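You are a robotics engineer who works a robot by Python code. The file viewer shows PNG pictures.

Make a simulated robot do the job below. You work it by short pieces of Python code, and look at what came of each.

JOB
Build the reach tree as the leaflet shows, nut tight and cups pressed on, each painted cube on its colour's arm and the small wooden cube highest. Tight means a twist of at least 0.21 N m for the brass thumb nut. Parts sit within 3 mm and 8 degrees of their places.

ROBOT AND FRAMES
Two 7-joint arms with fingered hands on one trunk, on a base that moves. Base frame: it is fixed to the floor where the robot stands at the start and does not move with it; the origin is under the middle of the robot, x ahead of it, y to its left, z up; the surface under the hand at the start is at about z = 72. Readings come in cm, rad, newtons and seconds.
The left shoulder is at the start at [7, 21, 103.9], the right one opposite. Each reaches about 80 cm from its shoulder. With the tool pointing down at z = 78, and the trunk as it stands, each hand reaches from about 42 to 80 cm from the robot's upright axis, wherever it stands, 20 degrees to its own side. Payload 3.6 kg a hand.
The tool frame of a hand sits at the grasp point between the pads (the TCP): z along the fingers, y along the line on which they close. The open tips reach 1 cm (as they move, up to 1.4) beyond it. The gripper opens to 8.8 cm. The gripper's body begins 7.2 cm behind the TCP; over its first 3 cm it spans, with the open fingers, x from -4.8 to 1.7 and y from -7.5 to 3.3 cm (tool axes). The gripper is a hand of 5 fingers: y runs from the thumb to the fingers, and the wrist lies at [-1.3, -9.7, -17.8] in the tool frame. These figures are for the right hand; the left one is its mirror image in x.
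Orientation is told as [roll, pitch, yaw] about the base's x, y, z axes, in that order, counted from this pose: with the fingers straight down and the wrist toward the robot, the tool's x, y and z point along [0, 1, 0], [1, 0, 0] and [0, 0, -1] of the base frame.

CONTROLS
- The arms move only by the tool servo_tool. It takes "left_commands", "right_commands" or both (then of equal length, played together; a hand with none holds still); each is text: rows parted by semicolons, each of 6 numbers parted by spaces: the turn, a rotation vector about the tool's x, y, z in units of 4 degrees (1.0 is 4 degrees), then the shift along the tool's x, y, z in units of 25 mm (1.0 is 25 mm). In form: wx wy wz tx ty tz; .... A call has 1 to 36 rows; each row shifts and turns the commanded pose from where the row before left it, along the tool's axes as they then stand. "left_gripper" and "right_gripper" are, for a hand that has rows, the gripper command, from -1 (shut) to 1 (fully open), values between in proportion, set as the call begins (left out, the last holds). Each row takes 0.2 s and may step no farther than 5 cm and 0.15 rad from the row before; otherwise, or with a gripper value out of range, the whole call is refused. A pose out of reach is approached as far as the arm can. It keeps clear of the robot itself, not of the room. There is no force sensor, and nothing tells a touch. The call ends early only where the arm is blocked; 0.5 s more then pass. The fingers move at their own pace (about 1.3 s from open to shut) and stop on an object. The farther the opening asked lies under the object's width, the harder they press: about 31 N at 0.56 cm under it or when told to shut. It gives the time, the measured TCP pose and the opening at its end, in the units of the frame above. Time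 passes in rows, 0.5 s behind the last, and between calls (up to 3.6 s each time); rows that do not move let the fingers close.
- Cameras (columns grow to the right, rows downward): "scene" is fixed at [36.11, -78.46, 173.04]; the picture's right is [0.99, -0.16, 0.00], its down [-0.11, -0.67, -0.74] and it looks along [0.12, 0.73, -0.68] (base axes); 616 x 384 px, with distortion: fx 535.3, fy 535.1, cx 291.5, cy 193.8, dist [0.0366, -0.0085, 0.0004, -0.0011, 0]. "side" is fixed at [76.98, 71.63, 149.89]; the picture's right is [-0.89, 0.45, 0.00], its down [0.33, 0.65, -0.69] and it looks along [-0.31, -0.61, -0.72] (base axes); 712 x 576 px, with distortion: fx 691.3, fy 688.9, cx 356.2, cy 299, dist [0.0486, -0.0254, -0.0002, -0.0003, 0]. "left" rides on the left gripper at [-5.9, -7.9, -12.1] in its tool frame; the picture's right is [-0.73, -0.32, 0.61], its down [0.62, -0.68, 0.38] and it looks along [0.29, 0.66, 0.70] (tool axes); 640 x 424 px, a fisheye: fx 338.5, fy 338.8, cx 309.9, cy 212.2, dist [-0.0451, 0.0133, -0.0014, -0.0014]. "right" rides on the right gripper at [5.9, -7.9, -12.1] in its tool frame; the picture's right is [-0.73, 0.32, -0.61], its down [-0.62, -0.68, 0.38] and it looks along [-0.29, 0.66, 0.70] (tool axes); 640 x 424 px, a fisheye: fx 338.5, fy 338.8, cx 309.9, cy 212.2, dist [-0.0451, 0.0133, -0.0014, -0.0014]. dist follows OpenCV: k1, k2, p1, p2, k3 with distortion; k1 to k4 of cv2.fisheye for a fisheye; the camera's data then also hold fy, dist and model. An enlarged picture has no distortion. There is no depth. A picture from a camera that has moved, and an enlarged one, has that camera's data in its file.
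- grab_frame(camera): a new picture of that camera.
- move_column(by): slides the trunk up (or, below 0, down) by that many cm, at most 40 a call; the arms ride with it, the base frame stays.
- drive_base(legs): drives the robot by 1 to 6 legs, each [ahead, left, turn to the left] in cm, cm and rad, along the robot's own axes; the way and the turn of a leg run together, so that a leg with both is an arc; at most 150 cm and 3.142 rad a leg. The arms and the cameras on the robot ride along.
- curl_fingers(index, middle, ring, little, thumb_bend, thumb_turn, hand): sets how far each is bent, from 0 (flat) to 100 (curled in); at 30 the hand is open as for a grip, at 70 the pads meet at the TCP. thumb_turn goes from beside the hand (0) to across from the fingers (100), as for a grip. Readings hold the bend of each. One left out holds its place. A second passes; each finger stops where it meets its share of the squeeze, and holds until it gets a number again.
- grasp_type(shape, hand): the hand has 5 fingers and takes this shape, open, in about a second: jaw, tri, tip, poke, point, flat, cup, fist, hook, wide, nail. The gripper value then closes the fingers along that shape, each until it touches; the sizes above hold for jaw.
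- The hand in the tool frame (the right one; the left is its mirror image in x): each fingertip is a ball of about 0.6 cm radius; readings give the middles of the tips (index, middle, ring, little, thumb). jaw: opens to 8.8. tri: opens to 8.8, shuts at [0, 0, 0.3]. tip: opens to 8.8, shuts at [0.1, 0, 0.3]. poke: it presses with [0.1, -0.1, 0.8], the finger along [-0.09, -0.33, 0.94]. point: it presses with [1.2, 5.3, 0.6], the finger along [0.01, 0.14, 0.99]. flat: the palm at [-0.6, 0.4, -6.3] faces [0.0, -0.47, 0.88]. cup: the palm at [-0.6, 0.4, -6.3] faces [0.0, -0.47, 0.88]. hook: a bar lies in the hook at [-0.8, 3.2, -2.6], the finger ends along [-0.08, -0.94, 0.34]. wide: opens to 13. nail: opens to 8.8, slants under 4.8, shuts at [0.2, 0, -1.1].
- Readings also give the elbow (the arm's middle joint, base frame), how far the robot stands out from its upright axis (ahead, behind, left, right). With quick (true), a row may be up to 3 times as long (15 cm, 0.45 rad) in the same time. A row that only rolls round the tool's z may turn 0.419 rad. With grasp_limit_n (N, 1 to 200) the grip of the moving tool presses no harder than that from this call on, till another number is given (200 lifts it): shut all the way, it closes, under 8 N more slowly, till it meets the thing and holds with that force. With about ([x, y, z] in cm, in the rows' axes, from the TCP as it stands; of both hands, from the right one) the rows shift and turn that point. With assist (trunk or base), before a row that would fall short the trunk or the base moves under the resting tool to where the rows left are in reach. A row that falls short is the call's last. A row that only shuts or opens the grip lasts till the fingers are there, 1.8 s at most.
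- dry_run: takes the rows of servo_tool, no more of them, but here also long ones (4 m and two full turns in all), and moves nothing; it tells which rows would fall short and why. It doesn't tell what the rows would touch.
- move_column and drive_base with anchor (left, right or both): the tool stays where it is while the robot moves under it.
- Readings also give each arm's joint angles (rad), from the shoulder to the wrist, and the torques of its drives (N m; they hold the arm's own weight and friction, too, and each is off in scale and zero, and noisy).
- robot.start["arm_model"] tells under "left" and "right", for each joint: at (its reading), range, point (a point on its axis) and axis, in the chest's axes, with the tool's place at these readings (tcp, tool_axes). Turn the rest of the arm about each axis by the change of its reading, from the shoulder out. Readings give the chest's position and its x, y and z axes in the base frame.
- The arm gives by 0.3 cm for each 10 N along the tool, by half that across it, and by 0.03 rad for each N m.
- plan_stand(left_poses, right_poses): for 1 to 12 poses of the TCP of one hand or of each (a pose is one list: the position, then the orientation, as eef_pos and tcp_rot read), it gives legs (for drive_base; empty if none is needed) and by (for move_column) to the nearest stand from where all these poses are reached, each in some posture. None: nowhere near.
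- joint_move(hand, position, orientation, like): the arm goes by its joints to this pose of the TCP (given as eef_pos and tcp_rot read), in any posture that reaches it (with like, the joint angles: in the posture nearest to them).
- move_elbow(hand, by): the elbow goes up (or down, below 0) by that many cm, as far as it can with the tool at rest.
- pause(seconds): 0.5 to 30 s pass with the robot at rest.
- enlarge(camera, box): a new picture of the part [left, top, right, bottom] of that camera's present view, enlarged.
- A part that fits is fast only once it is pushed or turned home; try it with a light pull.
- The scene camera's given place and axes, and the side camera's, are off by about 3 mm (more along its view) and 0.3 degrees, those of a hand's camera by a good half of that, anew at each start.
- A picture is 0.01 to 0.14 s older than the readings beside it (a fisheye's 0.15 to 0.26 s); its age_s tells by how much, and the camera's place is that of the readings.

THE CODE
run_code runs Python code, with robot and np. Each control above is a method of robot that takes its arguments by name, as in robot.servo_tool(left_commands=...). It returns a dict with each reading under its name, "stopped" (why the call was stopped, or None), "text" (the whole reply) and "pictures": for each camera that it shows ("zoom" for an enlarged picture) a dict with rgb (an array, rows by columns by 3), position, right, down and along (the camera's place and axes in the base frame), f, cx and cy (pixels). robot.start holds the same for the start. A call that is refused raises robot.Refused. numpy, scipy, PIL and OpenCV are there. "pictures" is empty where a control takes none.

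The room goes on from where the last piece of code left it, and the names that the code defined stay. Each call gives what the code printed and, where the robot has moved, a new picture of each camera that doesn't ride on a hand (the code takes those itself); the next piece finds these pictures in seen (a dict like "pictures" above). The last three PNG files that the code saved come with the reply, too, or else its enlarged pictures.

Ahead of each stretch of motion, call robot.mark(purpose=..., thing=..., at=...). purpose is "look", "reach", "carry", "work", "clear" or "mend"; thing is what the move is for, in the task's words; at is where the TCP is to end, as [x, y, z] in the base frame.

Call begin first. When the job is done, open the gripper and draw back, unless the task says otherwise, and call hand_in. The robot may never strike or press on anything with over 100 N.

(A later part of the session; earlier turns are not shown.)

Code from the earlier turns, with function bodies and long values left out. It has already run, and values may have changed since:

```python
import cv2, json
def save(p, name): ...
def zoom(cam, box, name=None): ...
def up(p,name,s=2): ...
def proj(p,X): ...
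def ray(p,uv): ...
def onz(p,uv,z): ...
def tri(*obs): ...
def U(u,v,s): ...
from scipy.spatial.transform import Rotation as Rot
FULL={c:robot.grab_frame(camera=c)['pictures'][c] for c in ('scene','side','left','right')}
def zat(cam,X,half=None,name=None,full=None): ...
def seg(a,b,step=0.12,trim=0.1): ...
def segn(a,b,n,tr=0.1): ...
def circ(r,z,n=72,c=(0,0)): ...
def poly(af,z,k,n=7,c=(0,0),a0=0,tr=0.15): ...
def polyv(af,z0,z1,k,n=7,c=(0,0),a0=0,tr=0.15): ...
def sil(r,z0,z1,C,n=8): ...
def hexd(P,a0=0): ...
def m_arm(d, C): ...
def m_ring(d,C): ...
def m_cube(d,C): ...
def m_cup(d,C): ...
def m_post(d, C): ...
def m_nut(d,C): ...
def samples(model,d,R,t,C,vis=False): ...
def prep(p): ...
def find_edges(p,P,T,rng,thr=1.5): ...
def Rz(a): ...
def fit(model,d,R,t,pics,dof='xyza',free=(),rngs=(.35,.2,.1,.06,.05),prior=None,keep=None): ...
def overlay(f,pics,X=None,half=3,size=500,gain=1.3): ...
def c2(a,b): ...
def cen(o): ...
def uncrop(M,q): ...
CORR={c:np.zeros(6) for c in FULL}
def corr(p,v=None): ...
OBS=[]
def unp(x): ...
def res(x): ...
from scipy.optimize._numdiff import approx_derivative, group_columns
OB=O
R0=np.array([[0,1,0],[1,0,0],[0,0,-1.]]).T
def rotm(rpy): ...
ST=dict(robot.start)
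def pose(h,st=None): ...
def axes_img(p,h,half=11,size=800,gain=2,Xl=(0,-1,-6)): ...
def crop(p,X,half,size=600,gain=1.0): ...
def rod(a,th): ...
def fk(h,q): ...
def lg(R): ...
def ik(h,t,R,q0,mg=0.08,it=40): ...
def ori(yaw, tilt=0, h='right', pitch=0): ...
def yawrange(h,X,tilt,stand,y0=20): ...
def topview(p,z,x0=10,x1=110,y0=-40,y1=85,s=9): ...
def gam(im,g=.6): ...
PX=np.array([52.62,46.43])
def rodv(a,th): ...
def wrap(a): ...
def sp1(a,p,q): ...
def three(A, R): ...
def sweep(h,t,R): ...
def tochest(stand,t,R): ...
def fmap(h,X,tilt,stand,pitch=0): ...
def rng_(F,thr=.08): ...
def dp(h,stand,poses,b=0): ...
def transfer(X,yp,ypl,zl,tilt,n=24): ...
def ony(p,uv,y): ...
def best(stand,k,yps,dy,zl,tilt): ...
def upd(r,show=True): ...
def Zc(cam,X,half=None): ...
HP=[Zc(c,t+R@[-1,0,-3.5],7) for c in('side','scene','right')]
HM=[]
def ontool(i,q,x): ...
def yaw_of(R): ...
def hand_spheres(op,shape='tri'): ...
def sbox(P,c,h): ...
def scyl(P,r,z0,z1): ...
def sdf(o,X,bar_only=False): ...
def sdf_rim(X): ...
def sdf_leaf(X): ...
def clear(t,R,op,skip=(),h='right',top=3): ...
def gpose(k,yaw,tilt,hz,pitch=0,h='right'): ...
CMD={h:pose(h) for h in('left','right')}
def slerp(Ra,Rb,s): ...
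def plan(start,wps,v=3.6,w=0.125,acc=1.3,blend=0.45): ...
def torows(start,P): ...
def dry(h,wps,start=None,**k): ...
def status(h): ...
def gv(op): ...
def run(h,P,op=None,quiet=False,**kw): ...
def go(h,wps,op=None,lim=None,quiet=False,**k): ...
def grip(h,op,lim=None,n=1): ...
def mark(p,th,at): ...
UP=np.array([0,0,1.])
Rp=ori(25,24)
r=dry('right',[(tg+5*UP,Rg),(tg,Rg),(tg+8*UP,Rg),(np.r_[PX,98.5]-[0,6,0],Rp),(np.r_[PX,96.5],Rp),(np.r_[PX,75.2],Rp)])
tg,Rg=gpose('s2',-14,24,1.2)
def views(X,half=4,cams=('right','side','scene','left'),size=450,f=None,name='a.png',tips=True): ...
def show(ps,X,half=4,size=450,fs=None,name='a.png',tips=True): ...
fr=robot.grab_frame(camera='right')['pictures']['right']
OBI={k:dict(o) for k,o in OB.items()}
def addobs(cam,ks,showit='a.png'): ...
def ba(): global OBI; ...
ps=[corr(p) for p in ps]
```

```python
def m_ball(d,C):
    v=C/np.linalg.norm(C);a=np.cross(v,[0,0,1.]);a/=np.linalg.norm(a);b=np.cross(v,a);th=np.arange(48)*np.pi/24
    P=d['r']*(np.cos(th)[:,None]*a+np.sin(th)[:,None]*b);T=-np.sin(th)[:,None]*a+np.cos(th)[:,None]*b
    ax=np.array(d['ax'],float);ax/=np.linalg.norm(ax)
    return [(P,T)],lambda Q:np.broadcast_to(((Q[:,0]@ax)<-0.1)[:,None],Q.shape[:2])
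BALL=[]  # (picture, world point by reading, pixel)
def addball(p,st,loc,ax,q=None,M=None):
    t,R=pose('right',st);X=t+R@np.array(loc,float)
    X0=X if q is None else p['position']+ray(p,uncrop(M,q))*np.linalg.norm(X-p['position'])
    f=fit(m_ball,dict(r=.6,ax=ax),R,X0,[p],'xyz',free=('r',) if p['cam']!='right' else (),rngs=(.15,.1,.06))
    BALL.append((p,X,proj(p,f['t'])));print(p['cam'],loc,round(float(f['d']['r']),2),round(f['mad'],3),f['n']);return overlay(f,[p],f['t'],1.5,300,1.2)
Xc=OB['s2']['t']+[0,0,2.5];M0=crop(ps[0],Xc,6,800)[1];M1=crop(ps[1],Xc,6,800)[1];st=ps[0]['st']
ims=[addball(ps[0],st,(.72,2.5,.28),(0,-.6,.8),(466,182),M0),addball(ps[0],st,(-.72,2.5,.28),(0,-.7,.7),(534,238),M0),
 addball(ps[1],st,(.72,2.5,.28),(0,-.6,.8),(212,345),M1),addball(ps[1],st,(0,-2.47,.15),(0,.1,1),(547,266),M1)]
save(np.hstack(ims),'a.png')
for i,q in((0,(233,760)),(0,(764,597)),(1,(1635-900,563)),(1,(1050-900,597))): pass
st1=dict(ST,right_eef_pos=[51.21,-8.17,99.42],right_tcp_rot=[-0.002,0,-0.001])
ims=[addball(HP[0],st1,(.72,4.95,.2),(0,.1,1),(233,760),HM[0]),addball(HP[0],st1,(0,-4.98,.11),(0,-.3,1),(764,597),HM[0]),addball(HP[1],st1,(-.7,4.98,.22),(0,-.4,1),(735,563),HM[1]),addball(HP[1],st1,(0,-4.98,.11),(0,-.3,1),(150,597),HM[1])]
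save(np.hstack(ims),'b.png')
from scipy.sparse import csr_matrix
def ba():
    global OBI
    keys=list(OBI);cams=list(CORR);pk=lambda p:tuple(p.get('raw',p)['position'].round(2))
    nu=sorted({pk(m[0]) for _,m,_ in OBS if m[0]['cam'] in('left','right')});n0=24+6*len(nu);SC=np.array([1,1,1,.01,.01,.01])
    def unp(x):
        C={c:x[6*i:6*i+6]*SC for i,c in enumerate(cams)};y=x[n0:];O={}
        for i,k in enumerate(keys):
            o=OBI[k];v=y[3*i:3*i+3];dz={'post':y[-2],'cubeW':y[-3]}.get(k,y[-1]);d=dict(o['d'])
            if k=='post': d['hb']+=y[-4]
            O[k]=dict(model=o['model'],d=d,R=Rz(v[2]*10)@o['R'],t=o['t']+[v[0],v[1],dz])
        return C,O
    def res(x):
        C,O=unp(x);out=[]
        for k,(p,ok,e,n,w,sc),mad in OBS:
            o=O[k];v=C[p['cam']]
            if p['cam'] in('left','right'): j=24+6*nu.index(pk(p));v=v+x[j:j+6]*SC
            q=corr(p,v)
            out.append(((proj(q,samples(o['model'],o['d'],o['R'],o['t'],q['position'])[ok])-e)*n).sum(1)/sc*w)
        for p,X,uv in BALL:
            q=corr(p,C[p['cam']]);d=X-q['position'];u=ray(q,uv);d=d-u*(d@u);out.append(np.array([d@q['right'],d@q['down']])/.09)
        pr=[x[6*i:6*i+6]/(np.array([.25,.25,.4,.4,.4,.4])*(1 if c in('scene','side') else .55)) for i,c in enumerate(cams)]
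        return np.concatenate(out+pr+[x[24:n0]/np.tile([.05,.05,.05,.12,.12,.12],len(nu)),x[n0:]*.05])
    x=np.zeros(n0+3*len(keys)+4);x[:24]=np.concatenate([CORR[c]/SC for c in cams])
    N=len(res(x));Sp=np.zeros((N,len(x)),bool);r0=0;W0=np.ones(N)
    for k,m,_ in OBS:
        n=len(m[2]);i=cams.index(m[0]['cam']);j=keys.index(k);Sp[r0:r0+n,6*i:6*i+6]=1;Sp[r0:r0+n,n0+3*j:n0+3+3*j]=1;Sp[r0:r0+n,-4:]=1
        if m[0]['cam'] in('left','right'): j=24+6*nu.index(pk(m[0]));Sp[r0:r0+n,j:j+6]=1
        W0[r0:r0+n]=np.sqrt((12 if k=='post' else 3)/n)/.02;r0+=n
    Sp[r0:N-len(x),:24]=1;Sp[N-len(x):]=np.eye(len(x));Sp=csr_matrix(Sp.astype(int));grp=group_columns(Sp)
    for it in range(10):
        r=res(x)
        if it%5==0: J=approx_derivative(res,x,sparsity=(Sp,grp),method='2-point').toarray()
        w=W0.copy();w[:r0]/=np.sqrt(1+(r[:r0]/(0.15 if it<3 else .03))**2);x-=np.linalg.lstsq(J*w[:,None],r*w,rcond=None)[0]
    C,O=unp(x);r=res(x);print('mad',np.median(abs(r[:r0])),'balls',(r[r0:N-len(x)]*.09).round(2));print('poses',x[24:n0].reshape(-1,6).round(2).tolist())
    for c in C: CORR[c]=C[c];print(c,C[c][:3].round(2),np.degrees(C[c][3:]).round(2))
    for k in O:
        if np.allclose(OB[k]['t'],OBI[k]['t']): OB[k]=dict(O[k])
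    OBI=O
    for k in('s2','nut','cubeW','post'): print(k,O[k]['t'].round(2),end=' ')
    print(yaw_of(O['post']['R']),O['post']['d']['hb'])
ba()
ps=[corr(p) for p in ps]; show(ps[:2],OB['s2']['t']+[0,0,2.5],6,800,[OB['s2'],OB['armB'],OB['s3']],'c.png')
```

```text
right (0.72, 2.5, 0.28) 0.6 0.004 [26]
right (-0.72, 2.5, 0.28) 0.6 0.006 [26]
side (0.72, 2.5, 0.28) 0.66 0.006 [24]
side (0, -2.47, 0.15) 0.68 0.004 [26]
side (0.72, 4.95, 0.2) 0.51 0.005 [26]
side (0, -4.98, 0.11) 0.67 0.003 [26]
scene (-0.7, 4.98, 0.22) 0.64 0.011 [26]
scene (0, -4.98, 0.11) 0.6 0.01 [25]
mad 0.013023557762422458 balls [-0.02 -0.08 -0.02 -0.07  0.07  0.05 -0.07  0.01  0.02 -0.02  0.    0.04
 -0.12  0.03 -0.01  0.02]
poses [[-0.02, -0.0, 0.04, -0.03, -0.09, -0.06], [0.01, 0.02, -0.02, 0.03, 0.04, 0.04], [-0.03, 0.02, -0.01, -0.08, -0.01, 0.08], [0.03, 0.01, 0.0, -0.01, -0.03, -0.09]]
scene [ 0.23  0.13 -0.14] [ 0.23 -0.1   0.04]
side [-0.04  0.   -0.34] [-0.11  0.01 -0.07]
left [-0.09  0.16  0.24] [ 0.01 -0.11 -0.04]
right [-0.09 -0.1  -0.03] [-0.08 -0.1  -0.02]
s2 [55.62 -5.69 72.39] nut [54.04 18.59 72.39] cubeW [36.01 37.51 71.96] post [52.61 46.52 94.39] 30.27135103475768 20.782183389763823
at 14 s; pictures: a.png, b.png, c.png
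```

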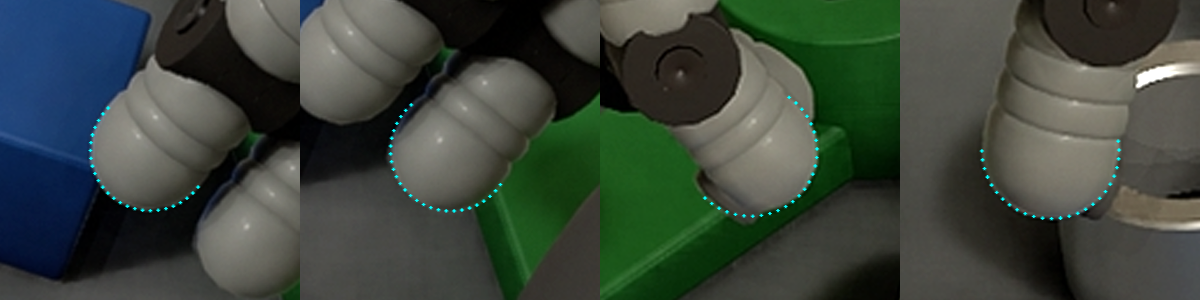

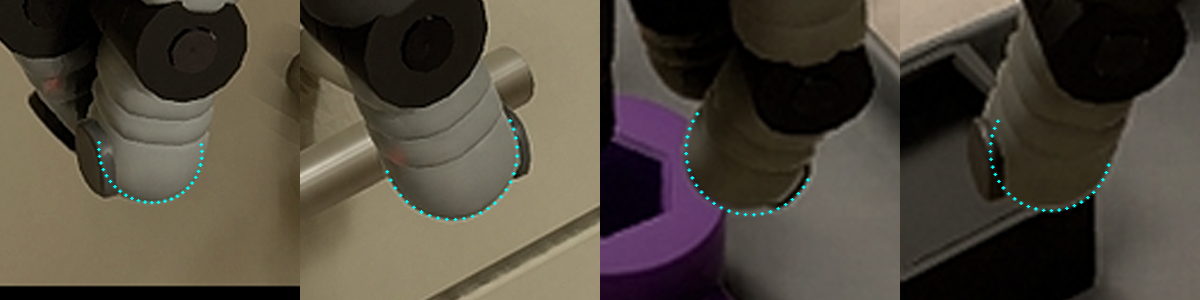

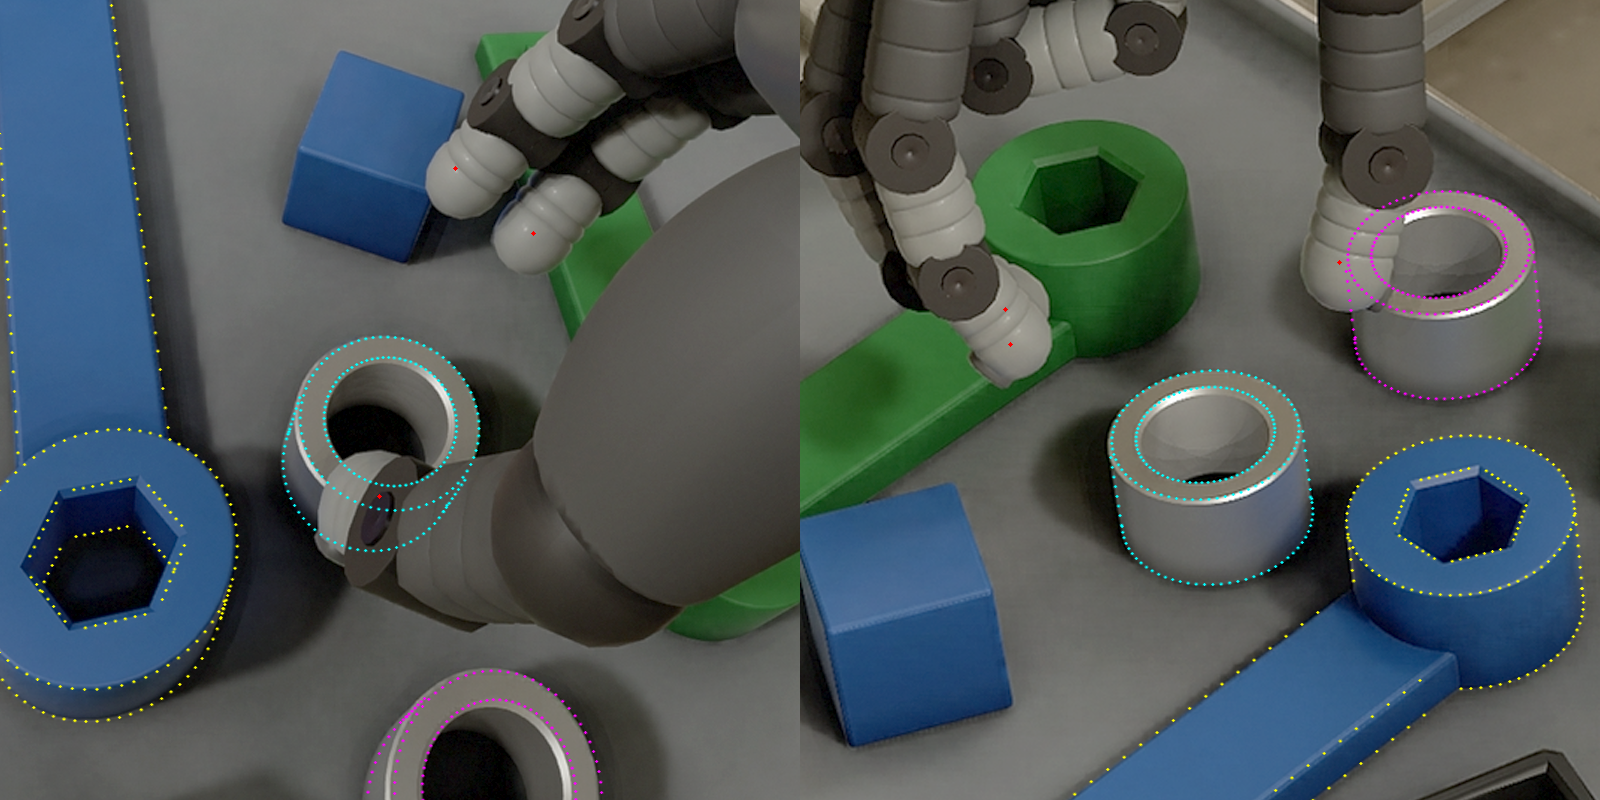

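```python
t,R=pose('right');HP=[ps[1]];HM=[crop(ps[1],Xc,6,800)[1]]
HM=[crop(ps[1],OB['s2']['t']+[0,0,2.5],6,800)[1]]
for n,q,x in[('iDIP',(158,282),1.45),('iPIP',(110,150),1.7),('mPIP',(38,130),.1),('mDIP',(120,275),0.05),('tIP',(588,162),.7),('rPIP',(190,75),-1.7),('rDIP',(345,38),-1.5)]: print(n,ontool(0,q,x))
G0=np.array([0,0,.22])
def fix(h,t,R):
    # command that makes the reading come out at (t,R), given the present tracking error
    tm,Rm=pose(h);return t-(tm-CMD[h][0]),CMD[h][1]@Rm.T@R
tg,Rg=gpose('s2',-14,24,1.2)
go('right',[(*fix('right',tg,Rg),1.2)])
print(tg)
grip('right',0,lim=12)
ps=views(OB['s2']['t']+[0,0,1.5],3.5,size=600,f=[OB['s2']],cams=('right','side'))
```

```text
iDIP [ 1.45  3.1  -0.97]
iPIP [ 1.7   3.45 -3.12]
mPIP [ 0.1   4.43 -3.09]
mDIP [ 0.05  3.63 -0.71]
tIP [ 0.7  -3.34 -1.55]
rPIP [-1.7   2.15 -3.04]
rDIP [-1.5  -0.18 -3.31]
right t=16.3 [55.49 -5.98 73.98] err [-0.02 -0.18  0.15] [ 0.07 -0.02 -0.25] open 3.82 q [-0.178, 1.497, -0.89, 1.674, -0.625, -0.414, 2.991] chest z 120.1
[55.59616466 -5.7750811  73.79151451]
right t=18.0 [55.52 -5.73 74.  ] err [0.01 0.07 0.17] [ 0.07 -0.02 -0.25] open 2.54 q [-0.176, 1.496, -0.892, 1.676, -0.623, -0.415, 2.988] chest z 120.1
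  tips [[0.72, 1.81, 0.39], [-0.82, 1.77, 0.26], [-2.1, -0.61, -5.1], [-2.97, -0.71, -5.59], [0.02, -1.64, 0.2]] [59.0, 60.0, 98.0, 100.0, 58.0, 100.0]
at 18 s; pictures: scene, side, a.png
```

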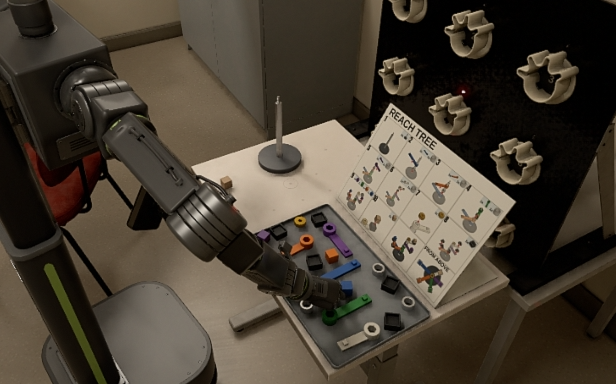

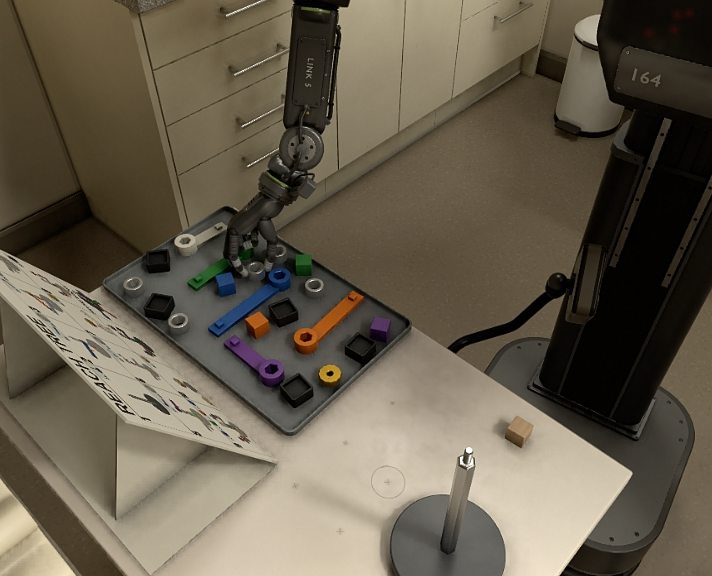

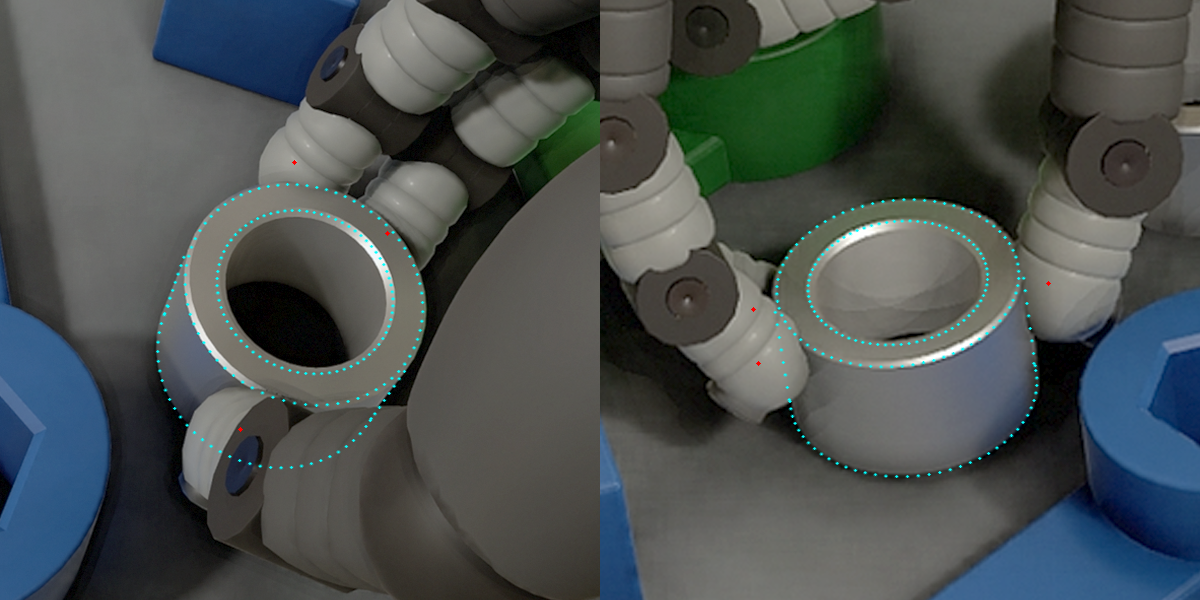

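```python
def held_from(f,h='right',st=None):
    t,R=pose(h,st);return dict(model=f['model'],d=f['d'],R=R.T@f['R'],t=R.T@(f['t']-t))
def held_world(H,h='right',st=None):
    t,R=pose(h,st);return dict(model=H['model'],d=H['d'],R=R@H['R'],t=t+R@H['t'])
def tool_for(H,t,R):
    Rt=R@H['R'].T;return np.array(t,float)-Rt@H['t'],Rt
def tilt_of(R): return np.degrees(np.arcsin(R[:2,2])).round(2)
o=OB['s2'];f=fit(o['model'],o['d'],o['R'],o['t'],ps,'xyzrp',rngs=(.15,.08,.05));print(f['t'],tilt_of(f['R']),f['mad'])
H=held_from(f);print(H['t'])
PT=OB['post']['t'].copy();PX=PT[:2]
tp,Rp=tool_for(H,PT+[0,0,.6],Rz(29))
t0_,R0_=CMD['right']
wp=[(t0_+7*UP,R0_,2.5),(tp+[0,-12,3],Rp),(tp+[0,0,3],Rp),(tp,Rp,1.5)]
dry('right',wp)
del OB['s2']
OB['s2']=dict(o,t=np.array([0,0,0.]))
mark('carry','first spacer',tp-[0,0,21.4])
go('right',wp)
W=held_world(H);ps=views(PT+[0,0,.5],4,size=700,f=[W,OB['post']])
```

```text
[55.60022964 -5.65076814 72.43471073] [ 1.13 -1.76] 0.008256999053990587
[-0.54991243  0.05950513  1.46863897]
22 rows: right hand would fall short: row 9, 11, 12, 13, 14, 15, 16, 17, 18, 19, 20, 22 (row 9: joint 6 at its end (1 is at the shoulder); short by 0.4 cm and 0.017 rad; another posture of the arm reaches the last pose; with assist the robot looks for a place from which the rows are in reach)
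right fingertips at the last pose, as now bent (base frame): [[54.0, 45.2, 96.9], [52.8, 44.7, 96.3], [48.8, 45.7, 100.7], [47.8, 45.3, 100.8], [52.0, 48.2, 96.6]]
right t=21.3 [54.57 11.49 89.16] err [  2.06 -35.1   -7.4 ] [ 1.29 -0.07 29.37] open 2.46 q [1.107, 1.382, -1.663, 2.313, 0.356, -1.412, 2.508] chest z 119.83
at 21 s; pictures: scene, side
```

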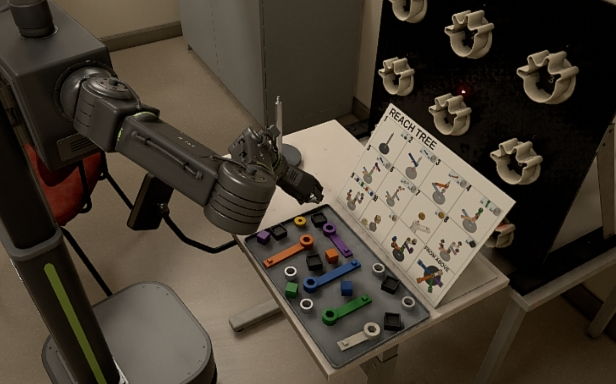

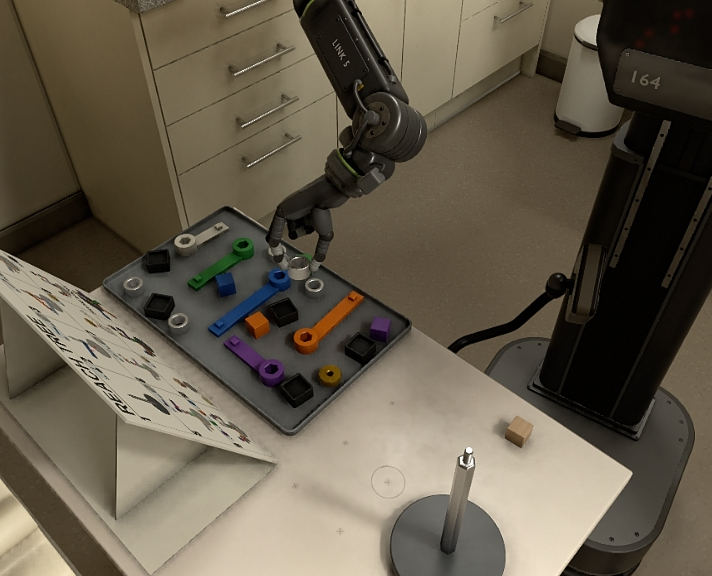

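```python
print(yaw_of(o['R']),ST['right_tcp_rot'],ST['right_elbow'])
def hand_yaw(R): return float(np.degrees(np.arctan2(R[1,1],R[0,1])))
print(hand_yaw(pose('right')[1]))
CMD['right']=pose('right')
def dry(h,wps,show=True,**k):
    P=plan(CMD[h],wps,**k)
    if len(P)>36: P=[P[int(round(i))] for i in np.linspace(0,len(P)-1,36)]
    r=robot.dry_run(**{h+'_commands':';'.join(torows(CMD[h],P))});ok='every row is in reach' in r['text']
    if show and not ok: print(len(P),'rows:',r['text'].split('\n')[0])
    return ok
def run(h,P,op=None,quiet=False,**kw):
    global LAST
    n=int(np.ceil(len(P)/36));ch=np.array_split(np.arange(len(P)),n)
    for c in ch:
        Q=[P[i] for i in c];a={h+'_commands':';'.join(torows(CMD[h],Q))}
        if op is not None: a[h+'_gripper']=gv(op);op=None
        LAST=r=upd(robot.servo_tool(**a,**kw));CMD[h]=Q[-1]
        if r['stopped'] or np.linalg.norm(pose(h)[0]-CMD[h][0])>1.5:
            print(r['text']);status(h);raise RuntimeError('stopped or short')
    if not quiet: status(h)
    return r
def go(h,wps,op=None,lim=None,quiet=False,check=True,**k):
    if check and not dry(h,wps,**k): raise RuntimeError('not in reach; nothing moved')
    return run(h,plan(CMD[h],wps,**k),op,quiet,**({} if lim is None else dict(grasp_limit_n=lim)))
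def level_for(H,t,yaw):
    # round part upright at t, the hand's closing line at this yaw
    tt,R=tool_for(H,t,np.eye(3));return tool_for(H,t,Rz(yaw-hand_yaw(R)))
for y in(5,15,25,35,45):
    tp,Rp=level_for(H,PT+[0,0,.6],y)
    print(y,dry('right',[(tp+[0,-12,3],Rp),(tp+[0,0,3],Rp),(tp,Rp,1.5),(tp-21.4*UP,Rp)]))
```

```text
80.94361150939324 [0.41, -0.009, -0.646] [37.9, -16.31, 115.91]
-37.01307356545117
5 True
15 True
25 True
35 True
45 True
at 21 s; pictures: scene, side
```

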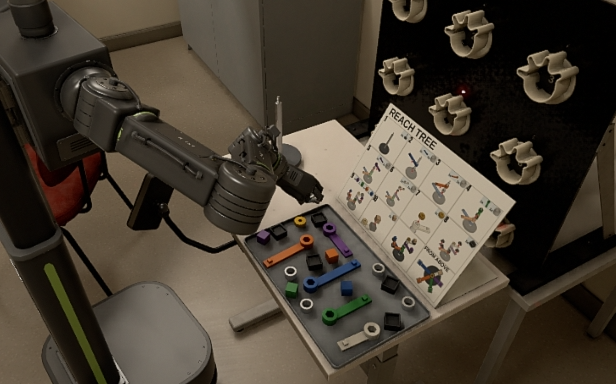

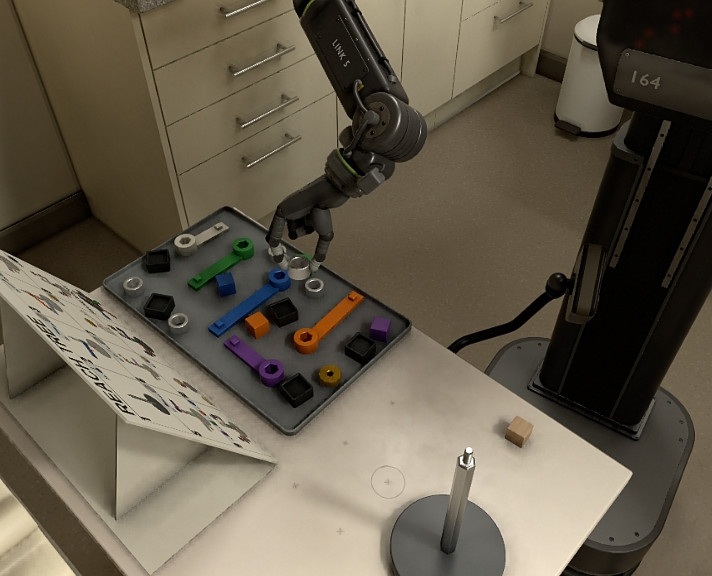

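```python
def meas(H,h='right',cams=('right','side'),half=3.5,dof=None,rngs=(.3,.15,.08,.05),name='a.png',size=600,extra=(),X=None,keep=None):
    W=held_world(H,h);X=W['t']+[0,0,1] if X is None else X;ps=views(X,half,cams,name=None)
    f=fit(W['model'],W['d'],W['R'],W['t'],ps,dof or('xyzrp' if W['model'] in(m_ring,m_nut) else 'xyzrpa'),rngs=rngs,keep=keep)
    H2=held_from(f,h);print('held',f['t'].round(3),'tilt',tilt_of(f['R']),'yaw',round(f['yaw'],2),'mad',round(f['mad'],3),'| moved in hand',(f['t']-W['t']).round(2),np.degrees(lg(f['R']@W['R'].T)).round(1))
    if name: show(ps,X,half,size,[f,*extra],name)
    return H2,f,ps
H,f,ps=meas(H,cams=('right','side','left'))
```

```text
held [54.758 11.687 87.784] tilt [-2.4 -3.1] yaw 58.38 mad 0.008 | moved in hand [0.08 0.18 0.19] [ 1.8 -2.7 -0. ]
at 21 s; pictures: a.png
```

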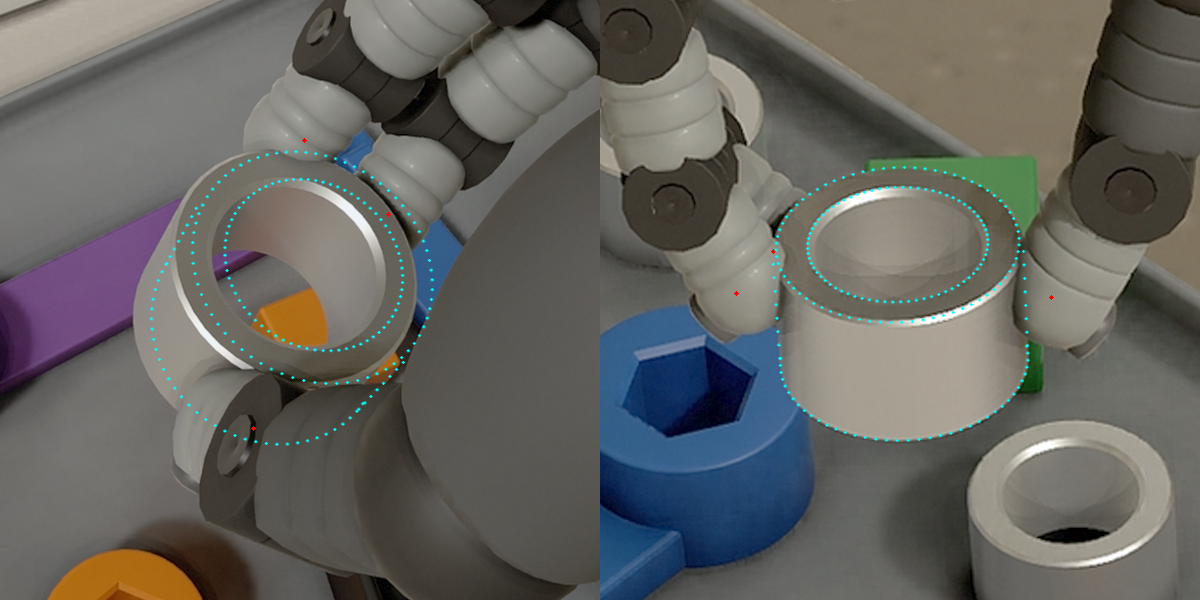

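```python
r=robot.grab_frame(camera='right');print(r.keys());print(r['text'][:600]);p=r['pictures']['right'];print({k:v for k,v in p.items() if k!='rgb'})
t,R=pose('right');print(R.T@(p['position']-t),R.T@p['along'],R.T@p['right'])
p=FULL['right'];t,R=pose('right',robot.start);print(R.T@(p['position']-t),R.T@p['along'],R.T@p['right'])
for p in ps:
    g=fit(f['model'],f['d'],f['R'],f['t'],[p],'xyzrp',rngs=(.4,.3,.15,.08,.05));print(p['cam'],g['t'].round(2),tilt_of(g['R']),g['mad'])
    if p['cam']=='right': g0=g
show(ps,f['t']+[0,0,1],3.5,600,[g0,g])
```

```text
dict_keys(['stopped', 'text', 'taken', 'pictures'])
taken
{'position': array([ 48.52,  16.97, 102.62]), 'right': array([-0.2893, -0.9189,  0.2682]), 'down': array([-0.7923,  0.0727, -0.6057]), 'along': array([ 0.5371, -0.3878, -0.7491]), 'f': 338.5, 'cx': 309.9, 'cy': 212.2, 'fy': 338.8, 'dist': array([-0.0451,  0.0133, -0.0014, -0.0014]), 'model': 'fisheye', 'age_s': 0.19}
[  6.06710894  -8.00839116 -12.11859563] [-0.28842047  0.65555926  0.69790526] [-0.72690502  0.32457046 -0.60519918]
[  5.88002996  -7.9400202  -12.06003014] [-0.28834803  0.65848046  0.69517313] [-0.72468303  0.32440759 -0.60792565]
right [54.79 11.91 87.81] [-2.24 -4.31] 0.005127805803045447
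side [54.83 11.89 87.97] [-2.56 -3.89] 0.0033459140662690894
at 21 s; pictures: a.png
```

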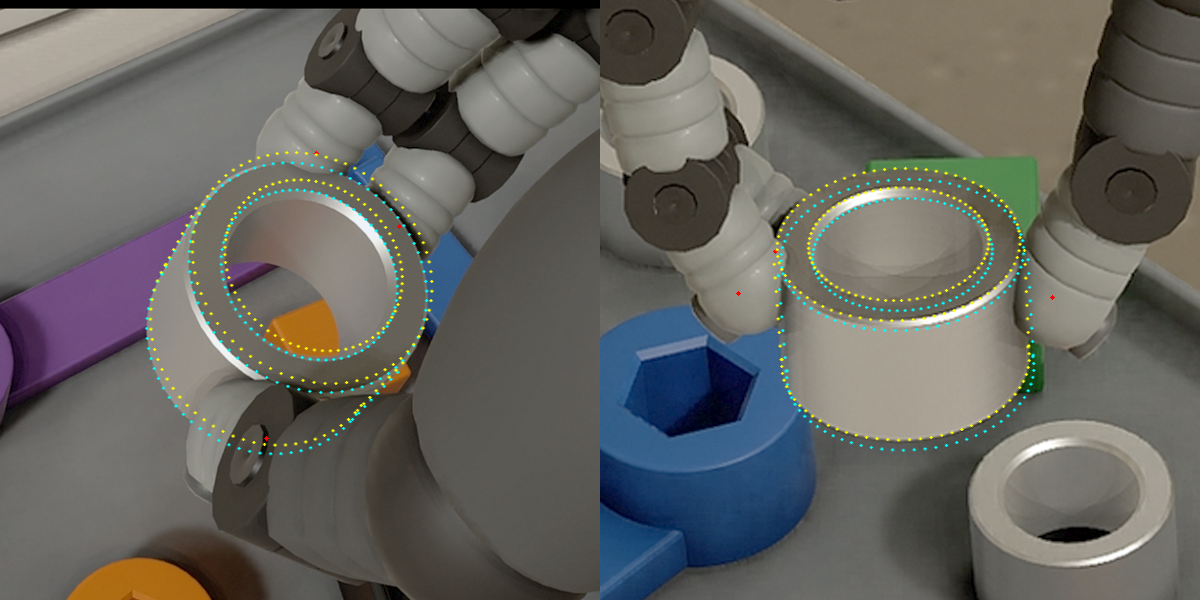

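```python
MOUNT={}
for h in('left','right'):
    p=FULL[h];t,R=pose(h,robot.start);A=Rot.from_matrix(np.c_[p['right'],p['down'],p['along']]).as_matrix();MOUNT[h]=(R.T@(p['position']-t),R.T@A)
def fresh(h):
    p=robot.grab_frame(camera=h)['pictures'][h];A=Rot.from_matrix(np.c_[p['right'],p['down'],p['along']]).as_matrix()
    R=A@MOUNT[h][1].T;t=p['position']-R@MOUNT[h][0]
    ST[h+'_eef_pos']=t.round(3);ST[h+'_tcp_rot']=Rot.from_matrix(R@R0.T).as_euler('xyz').round(5);return t,R
_views=views
def views(*a,**k):
    fresh('right');fresh('left');return _views(*a,**k)
def meas(H,h='right',cams=('right','side'),half=3.5,dof=None,rngs=(.4,.3,.2,.12,.08,.05),name='a.png',size=600,extra=(),X=None,keep=None):
    fresh(h);W=held_world(H,h);X=W['t']+[0,0,1] if X is None else X;ps=views(X,half,cams,name=None)
    dof=dof or('xyzrp' if W['model'] in(m_ring,m_nut) else 'xyzrpa')
    g=fit(W['model'],W['d'],W['R'],W['t'],ps[:1],dof,rngs=rngs,keep=keep)
    f=fit(g['model'],g['d'],g['R'],g['t'],ps,dof,rngs=rngs[2:],keep=keep)
    H2=held_from(f,h);print('held',f['t'].round(3),'tilt',tilt_of(f['R']),'yaw',round(f['yaw'],2),'mad',round(f['mad'],3),'| moved in hand',(f['t']-W['t']).round(2),np.degrees(lg(f['R']@W['R'].T)).round(1),'| hand cam alone',(g['t']-f['t']).round(2),tilt_of(g['R']))
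    if name: show(ps,X,half,size,[f,*extra],name)
    return H2,f,ps
H,f,ps=meas(H,name=None)
CMD['right']=pose('right')
tp,Rp=level_for(H,PT+[0,0,.6],15)
print(Rp.T@UP)
mark('carry','first spacer',tp-[0,0,21.4])
go('right',[(tp+[0,-12,3],Rp),(tp+[0,0,3],Rp),(tp,Rp,1.5)])
H,f,ps=meas(H,cams=('right','side','left','scene'),extra=[OB['post']],X=PT+[0,0,.5],size=700)
status('right')
```

```text
held [54.752 11.95  87.87 ] tilt [-1.78 -4.98] yaw 58.18 mad 0.01 | moved in hand [-0.01  0.05 -0.01] [ 1.6  0.5 -0. ] | hand cam alone [ 0.05 -0.04 -0.08] [-2.3  -4.32]
[ 0.31834553  0.0324942  -0.94741767]
right t=25.2 [52.35 46.29 96.39] err [-0.28 -0.05 -0.01] [-0.39  0.1  -0.06] open 2.48 q [1.412, 0.536, -1.606, 1.782, 0.705, -1.216, 1.778] chest z 120.14
held [52.322 46.575 94.861] tilt [-0.92  0.47] yaw 110.07 mad 0.014 | moved in hand [ 0.08  0.15 -0.11] [-0.1 -1.1 -0. ] | hand cam alone [-0.03 -0.1   0.08] [-0.24  1.19]
right t=25.2 [52.267 46.251 96.378] err [-0.36 -0.08 -0.02] [-0.41  0.2  -0.12] open 2.48 q [1.412, 0.536, -1.606, 1.782, 0.705, -1.216, 1.778] chest z 120.14
at 25 s; pictures: scene, side, a.png
```

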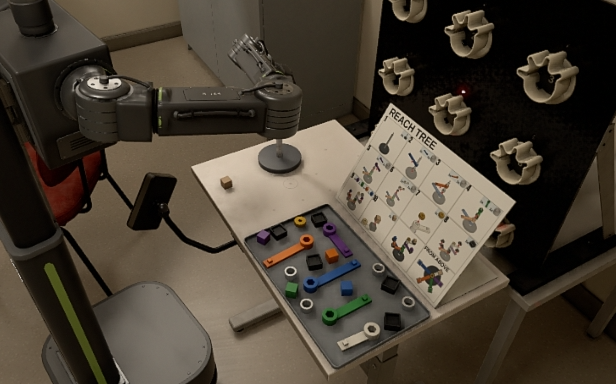

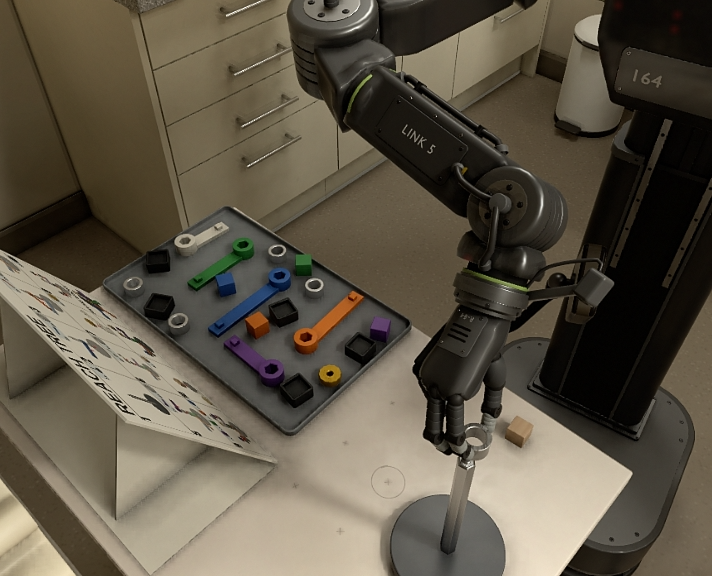

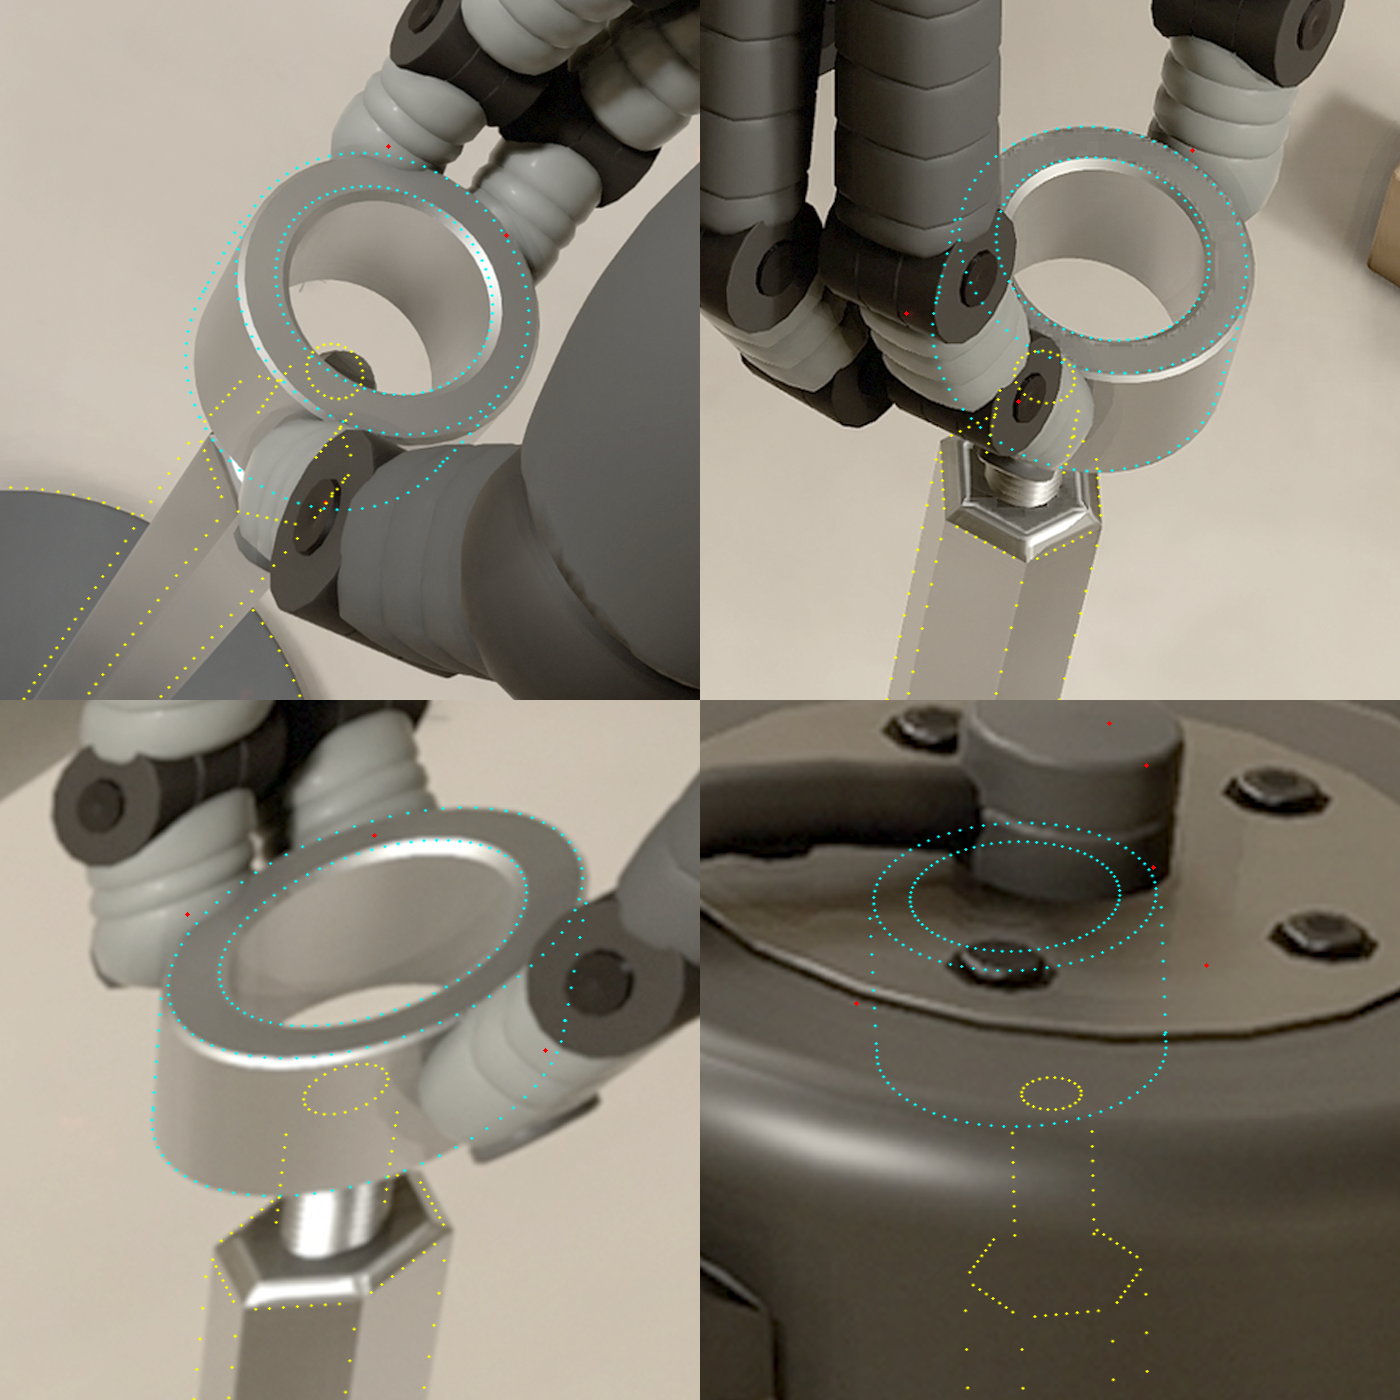

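```python
o=OBI['post'];pa=Zc('right',PT-[0,0,12],14);pb=ps[0]
keep_post=lambda P,p:(P[:,2]<-4.5)|((P[:,2]>-.01)&(p is pb))
g=fit(o['model'],o['d'],o['R'],o['t'],[pa,pb],'xyzrp',rngs=(.3,.2,.1,.06,.05),keep=keep_post);print(g['t']-o['t'],tilt_of(g['R']),g['mad'])
for m in g['M']: OBS.append(('post',m,g['mad']))
save(np.hstack([overlay(g,[pa],PT-[0,0,12],12,700,1),overlay(g,[pb],PT,4,700,1)]),'b.png')
addobs('right',['cubeW'],None) if 0<proj(robot.grab_frame(camera='right')['pictures']['right'],OB['cubeW']['t'])[0]<300 else None
ba();PT=OB['post']['t'].copy()
H,f,ps=meas(H,cams=('right','side','left'),extra=[OB['post']],X=PT+[0,0,.5],size=600)
for p in ps:
    g=fit(f['model'],f['d'],f['R'],f['t'],[p],'xyrp',rngs=(.2,.15,.08,.05));print(p['cam'],g['t'].round(2),tilt_of(g['R']),round(g['mad'],4))
```

```text
[ 3.18791099e-05 -1.38685341e-01  4.80896019e-02] [-0.   -0.11] 0.005782637264735632
cubeW [0. 0. 0.] 0.0 | 
Traceback (most recent call last):
  File "code39", line 8, in <module>
    ba();PT=OB['post']['t'].copy()
    ~~^^
  File "code32", line 49, in ba
    W0[r0:r0+n]=np.sqrt((12 if k=='post' else 3)/n)/.02;r0+=n
                        ~~~~~~~~~~~~~~~~~~~~~~~~^~
ZeroDivisionError: division by zero
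at 25 s; pictures: b.png
```

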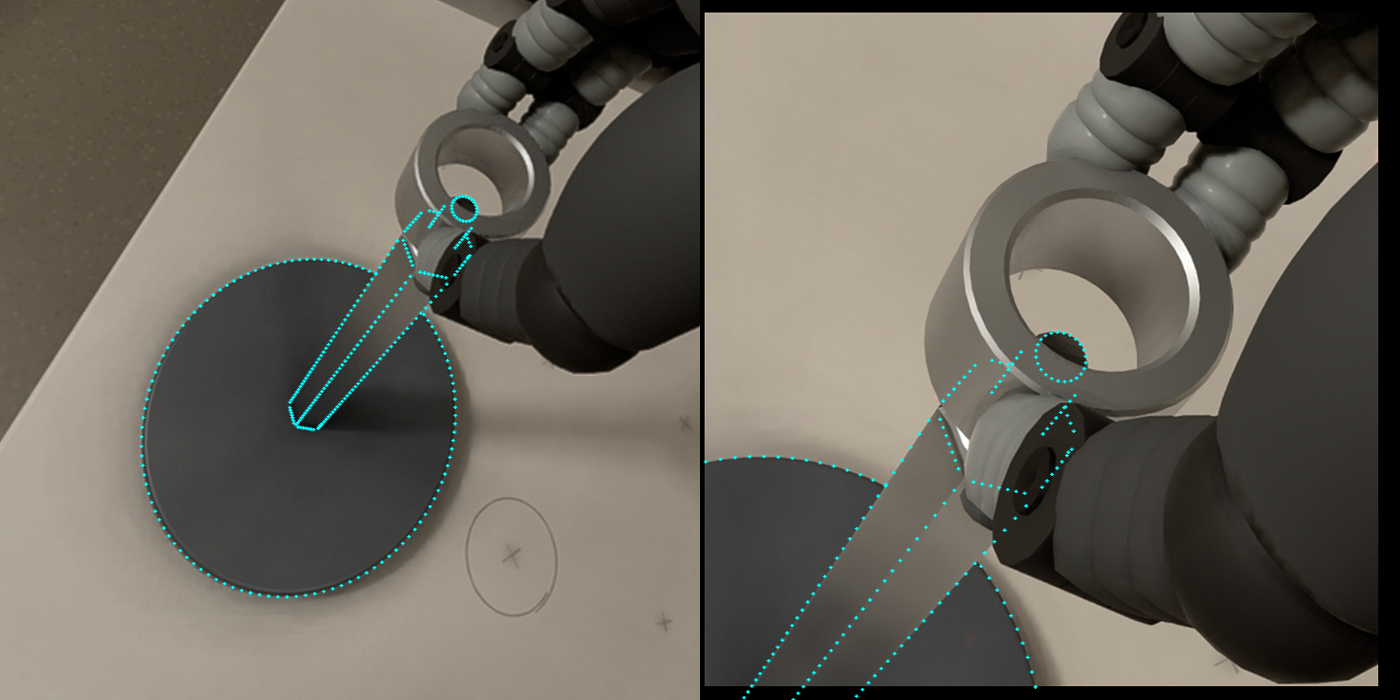

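```python
OBS=[o for o in OBS if len(o[1][2])>10]
ba();PT=OB['post']['t'].copy()
H,f,ps=meas(H,cams=('right','side','left'),extra=[OB['post']],X=PT+[0,0,.5],size=600)
for p in ps:
    g=fit(f['model'],f['d'],f['R'],f['t'],[p],'xyrp',rngs=(.2,.15,.08,.05));print(p['cam'],g['t'].round(2),tilt_of(g['R']),round(g['mad'],4))
print(H['t'],H['R'][:,2])
```

```text
mad 0.012933756173462416 balls [-0.   -0.07 -0.   -0.05  0.08  0.06 -0.06  0.02  0.03 -0.02  0.01  0.04
 -0.13  0.02 -0.02  0.02]
poses [[-0.02, -0.01, 0.03, -0.02, -0.07, -0.05], [0.01, 0.02, -0.02, 0.03, 0.02, 0.03], [-0.02, 0.03, -0.01, -0.07, -0.0, 0.1], [-0.05, -0.02, 0.02, -0.01, -0.01, -0.03], [0.06, 0.02, -0.01, -0.01, -0.02, -0.09]]
scene [ 0.23  0.11 -0.09] [ 0.22 -0.1   0.04]
side [-0.06 -0.04 -0.26] [-0.12  0.01 -0.06]
left [-0.04  0.14  0.25] [ 0.02 -0.11 -0.04]
right [-0.12 -0.12 -0.02] [-0.1  -0.06 -0.04]
s2 [55.64 -5.71 72.4 ] nut [54.05 18.58 72.4 ] cubeW [36.03 37.47 71.97] post [52.62 46.47 94.39] 30.414060586017584 20.779283764836503
held [52.327 46.541 94.877] tilt [-1.    0.45] yaw 110.05 mad 0.013 | moved in hand [ 0.   -0.03  0.02] [ 0.  -0.1 -0. ] | hand cam alone [-0.02 -0.04  0.04] [-0.26  1.22]
right [52.33 46.51 94.88] [-0.48  0.95] 0.0048
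side [52.32 46.55 94.88] [-1.83  0.69] 0.0064
left [52.32 46.55 94.88] [-1.19  0.59] 0.01
[-0.21894774  0.09125716  1.51179313] [ 0.32413246  0.0124574  -0.94592968]
at 25 s; pictures: a.png
```

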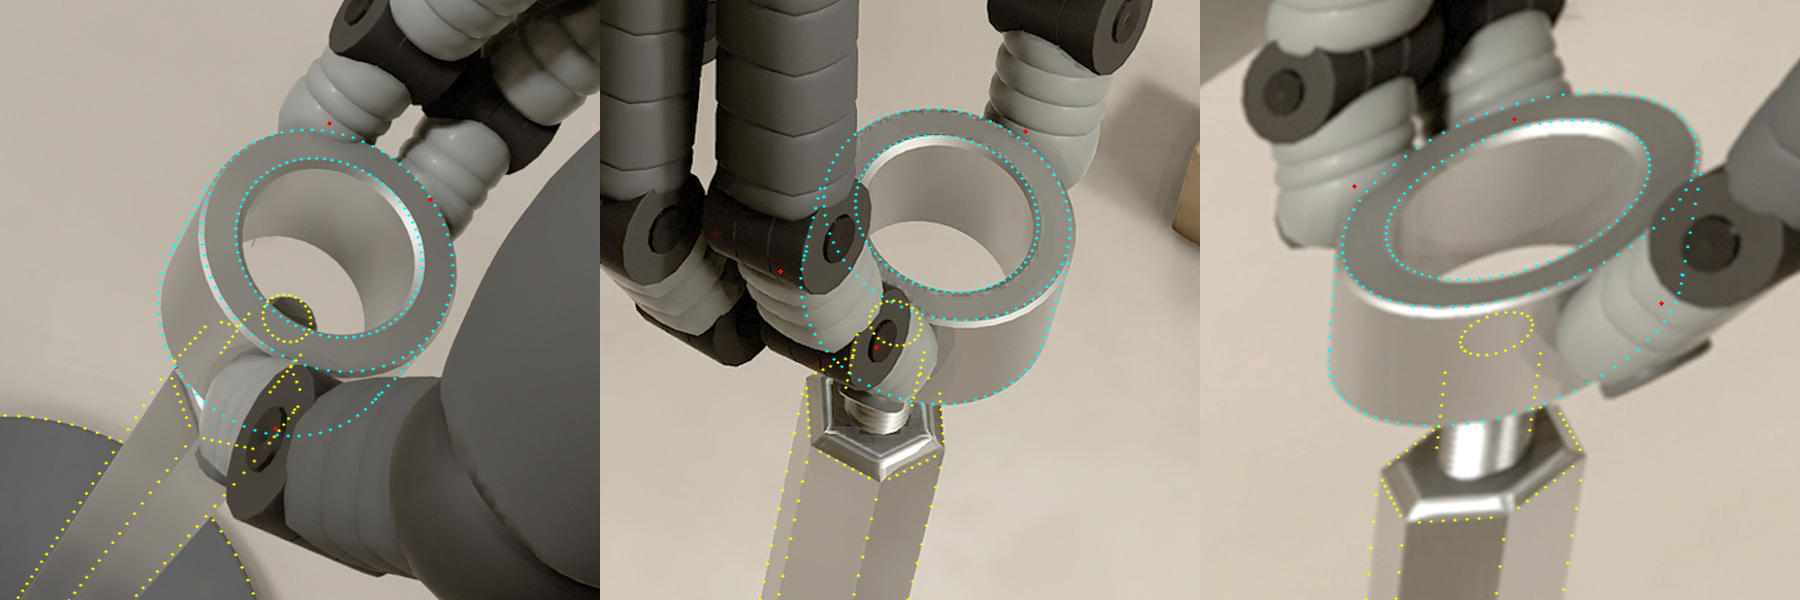

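```python
def part_to(H,t,R=None,h='right'):
    # command that puts the held part upright (or at R) at t, without turning a round part
    W=held_world(H,h)
    if R is None:
        ax=np.cross(W['R'][:,2],UP);R=Rot.from_rotvec(ax).as_matrix()@W['R']
    return fix(h,*tool_for(H,t,R))
PX=PT[:2]
go('right',[(*part_to(H,np.r_[PX,94.6]),.6),(*part_to(H,np.r_[PX,92.9]),.7)],lim=8)
H,f,ps=meas(H,cams=('right','side','left'),extra=[OB['post']],X=PT+[0,0,-.7],size=600);status('right')
print(f['t'][:2]-PX)
```

```text
right t=26.5 [52.6  46.11 94.36] err [-0.34 -0.14 -0.06] [-0.52 -0.1  -0.05] open 2.38 q [1.372, 0.539, -1.611, 1.756, 0.681, -1.175, 1.777] chest z 120.14
held [52.772 46.361 92.936] tilt [-0.11 -1.36] yaw 110.02 mad 0.01 | moved in hand [-0.01  0.04 -0.07] [ 1.5 -0.  -0. ] | hand cam alone [-0.04 -0.02  0.04] [ 0.59 -0.88]
right t=26.5 [52.744 46.019 94.504] err [-0.2  -0.23  0.08] [-0.59  0.13 -0.15] open 2.38 q [1.372, 0.539, -1.611, 1.756, 0.681, -1.175, 1.777] chest z 120.14
[ 0.15654715 -0.10624009]
at 26 s; pictures: scene, side, a.png
```

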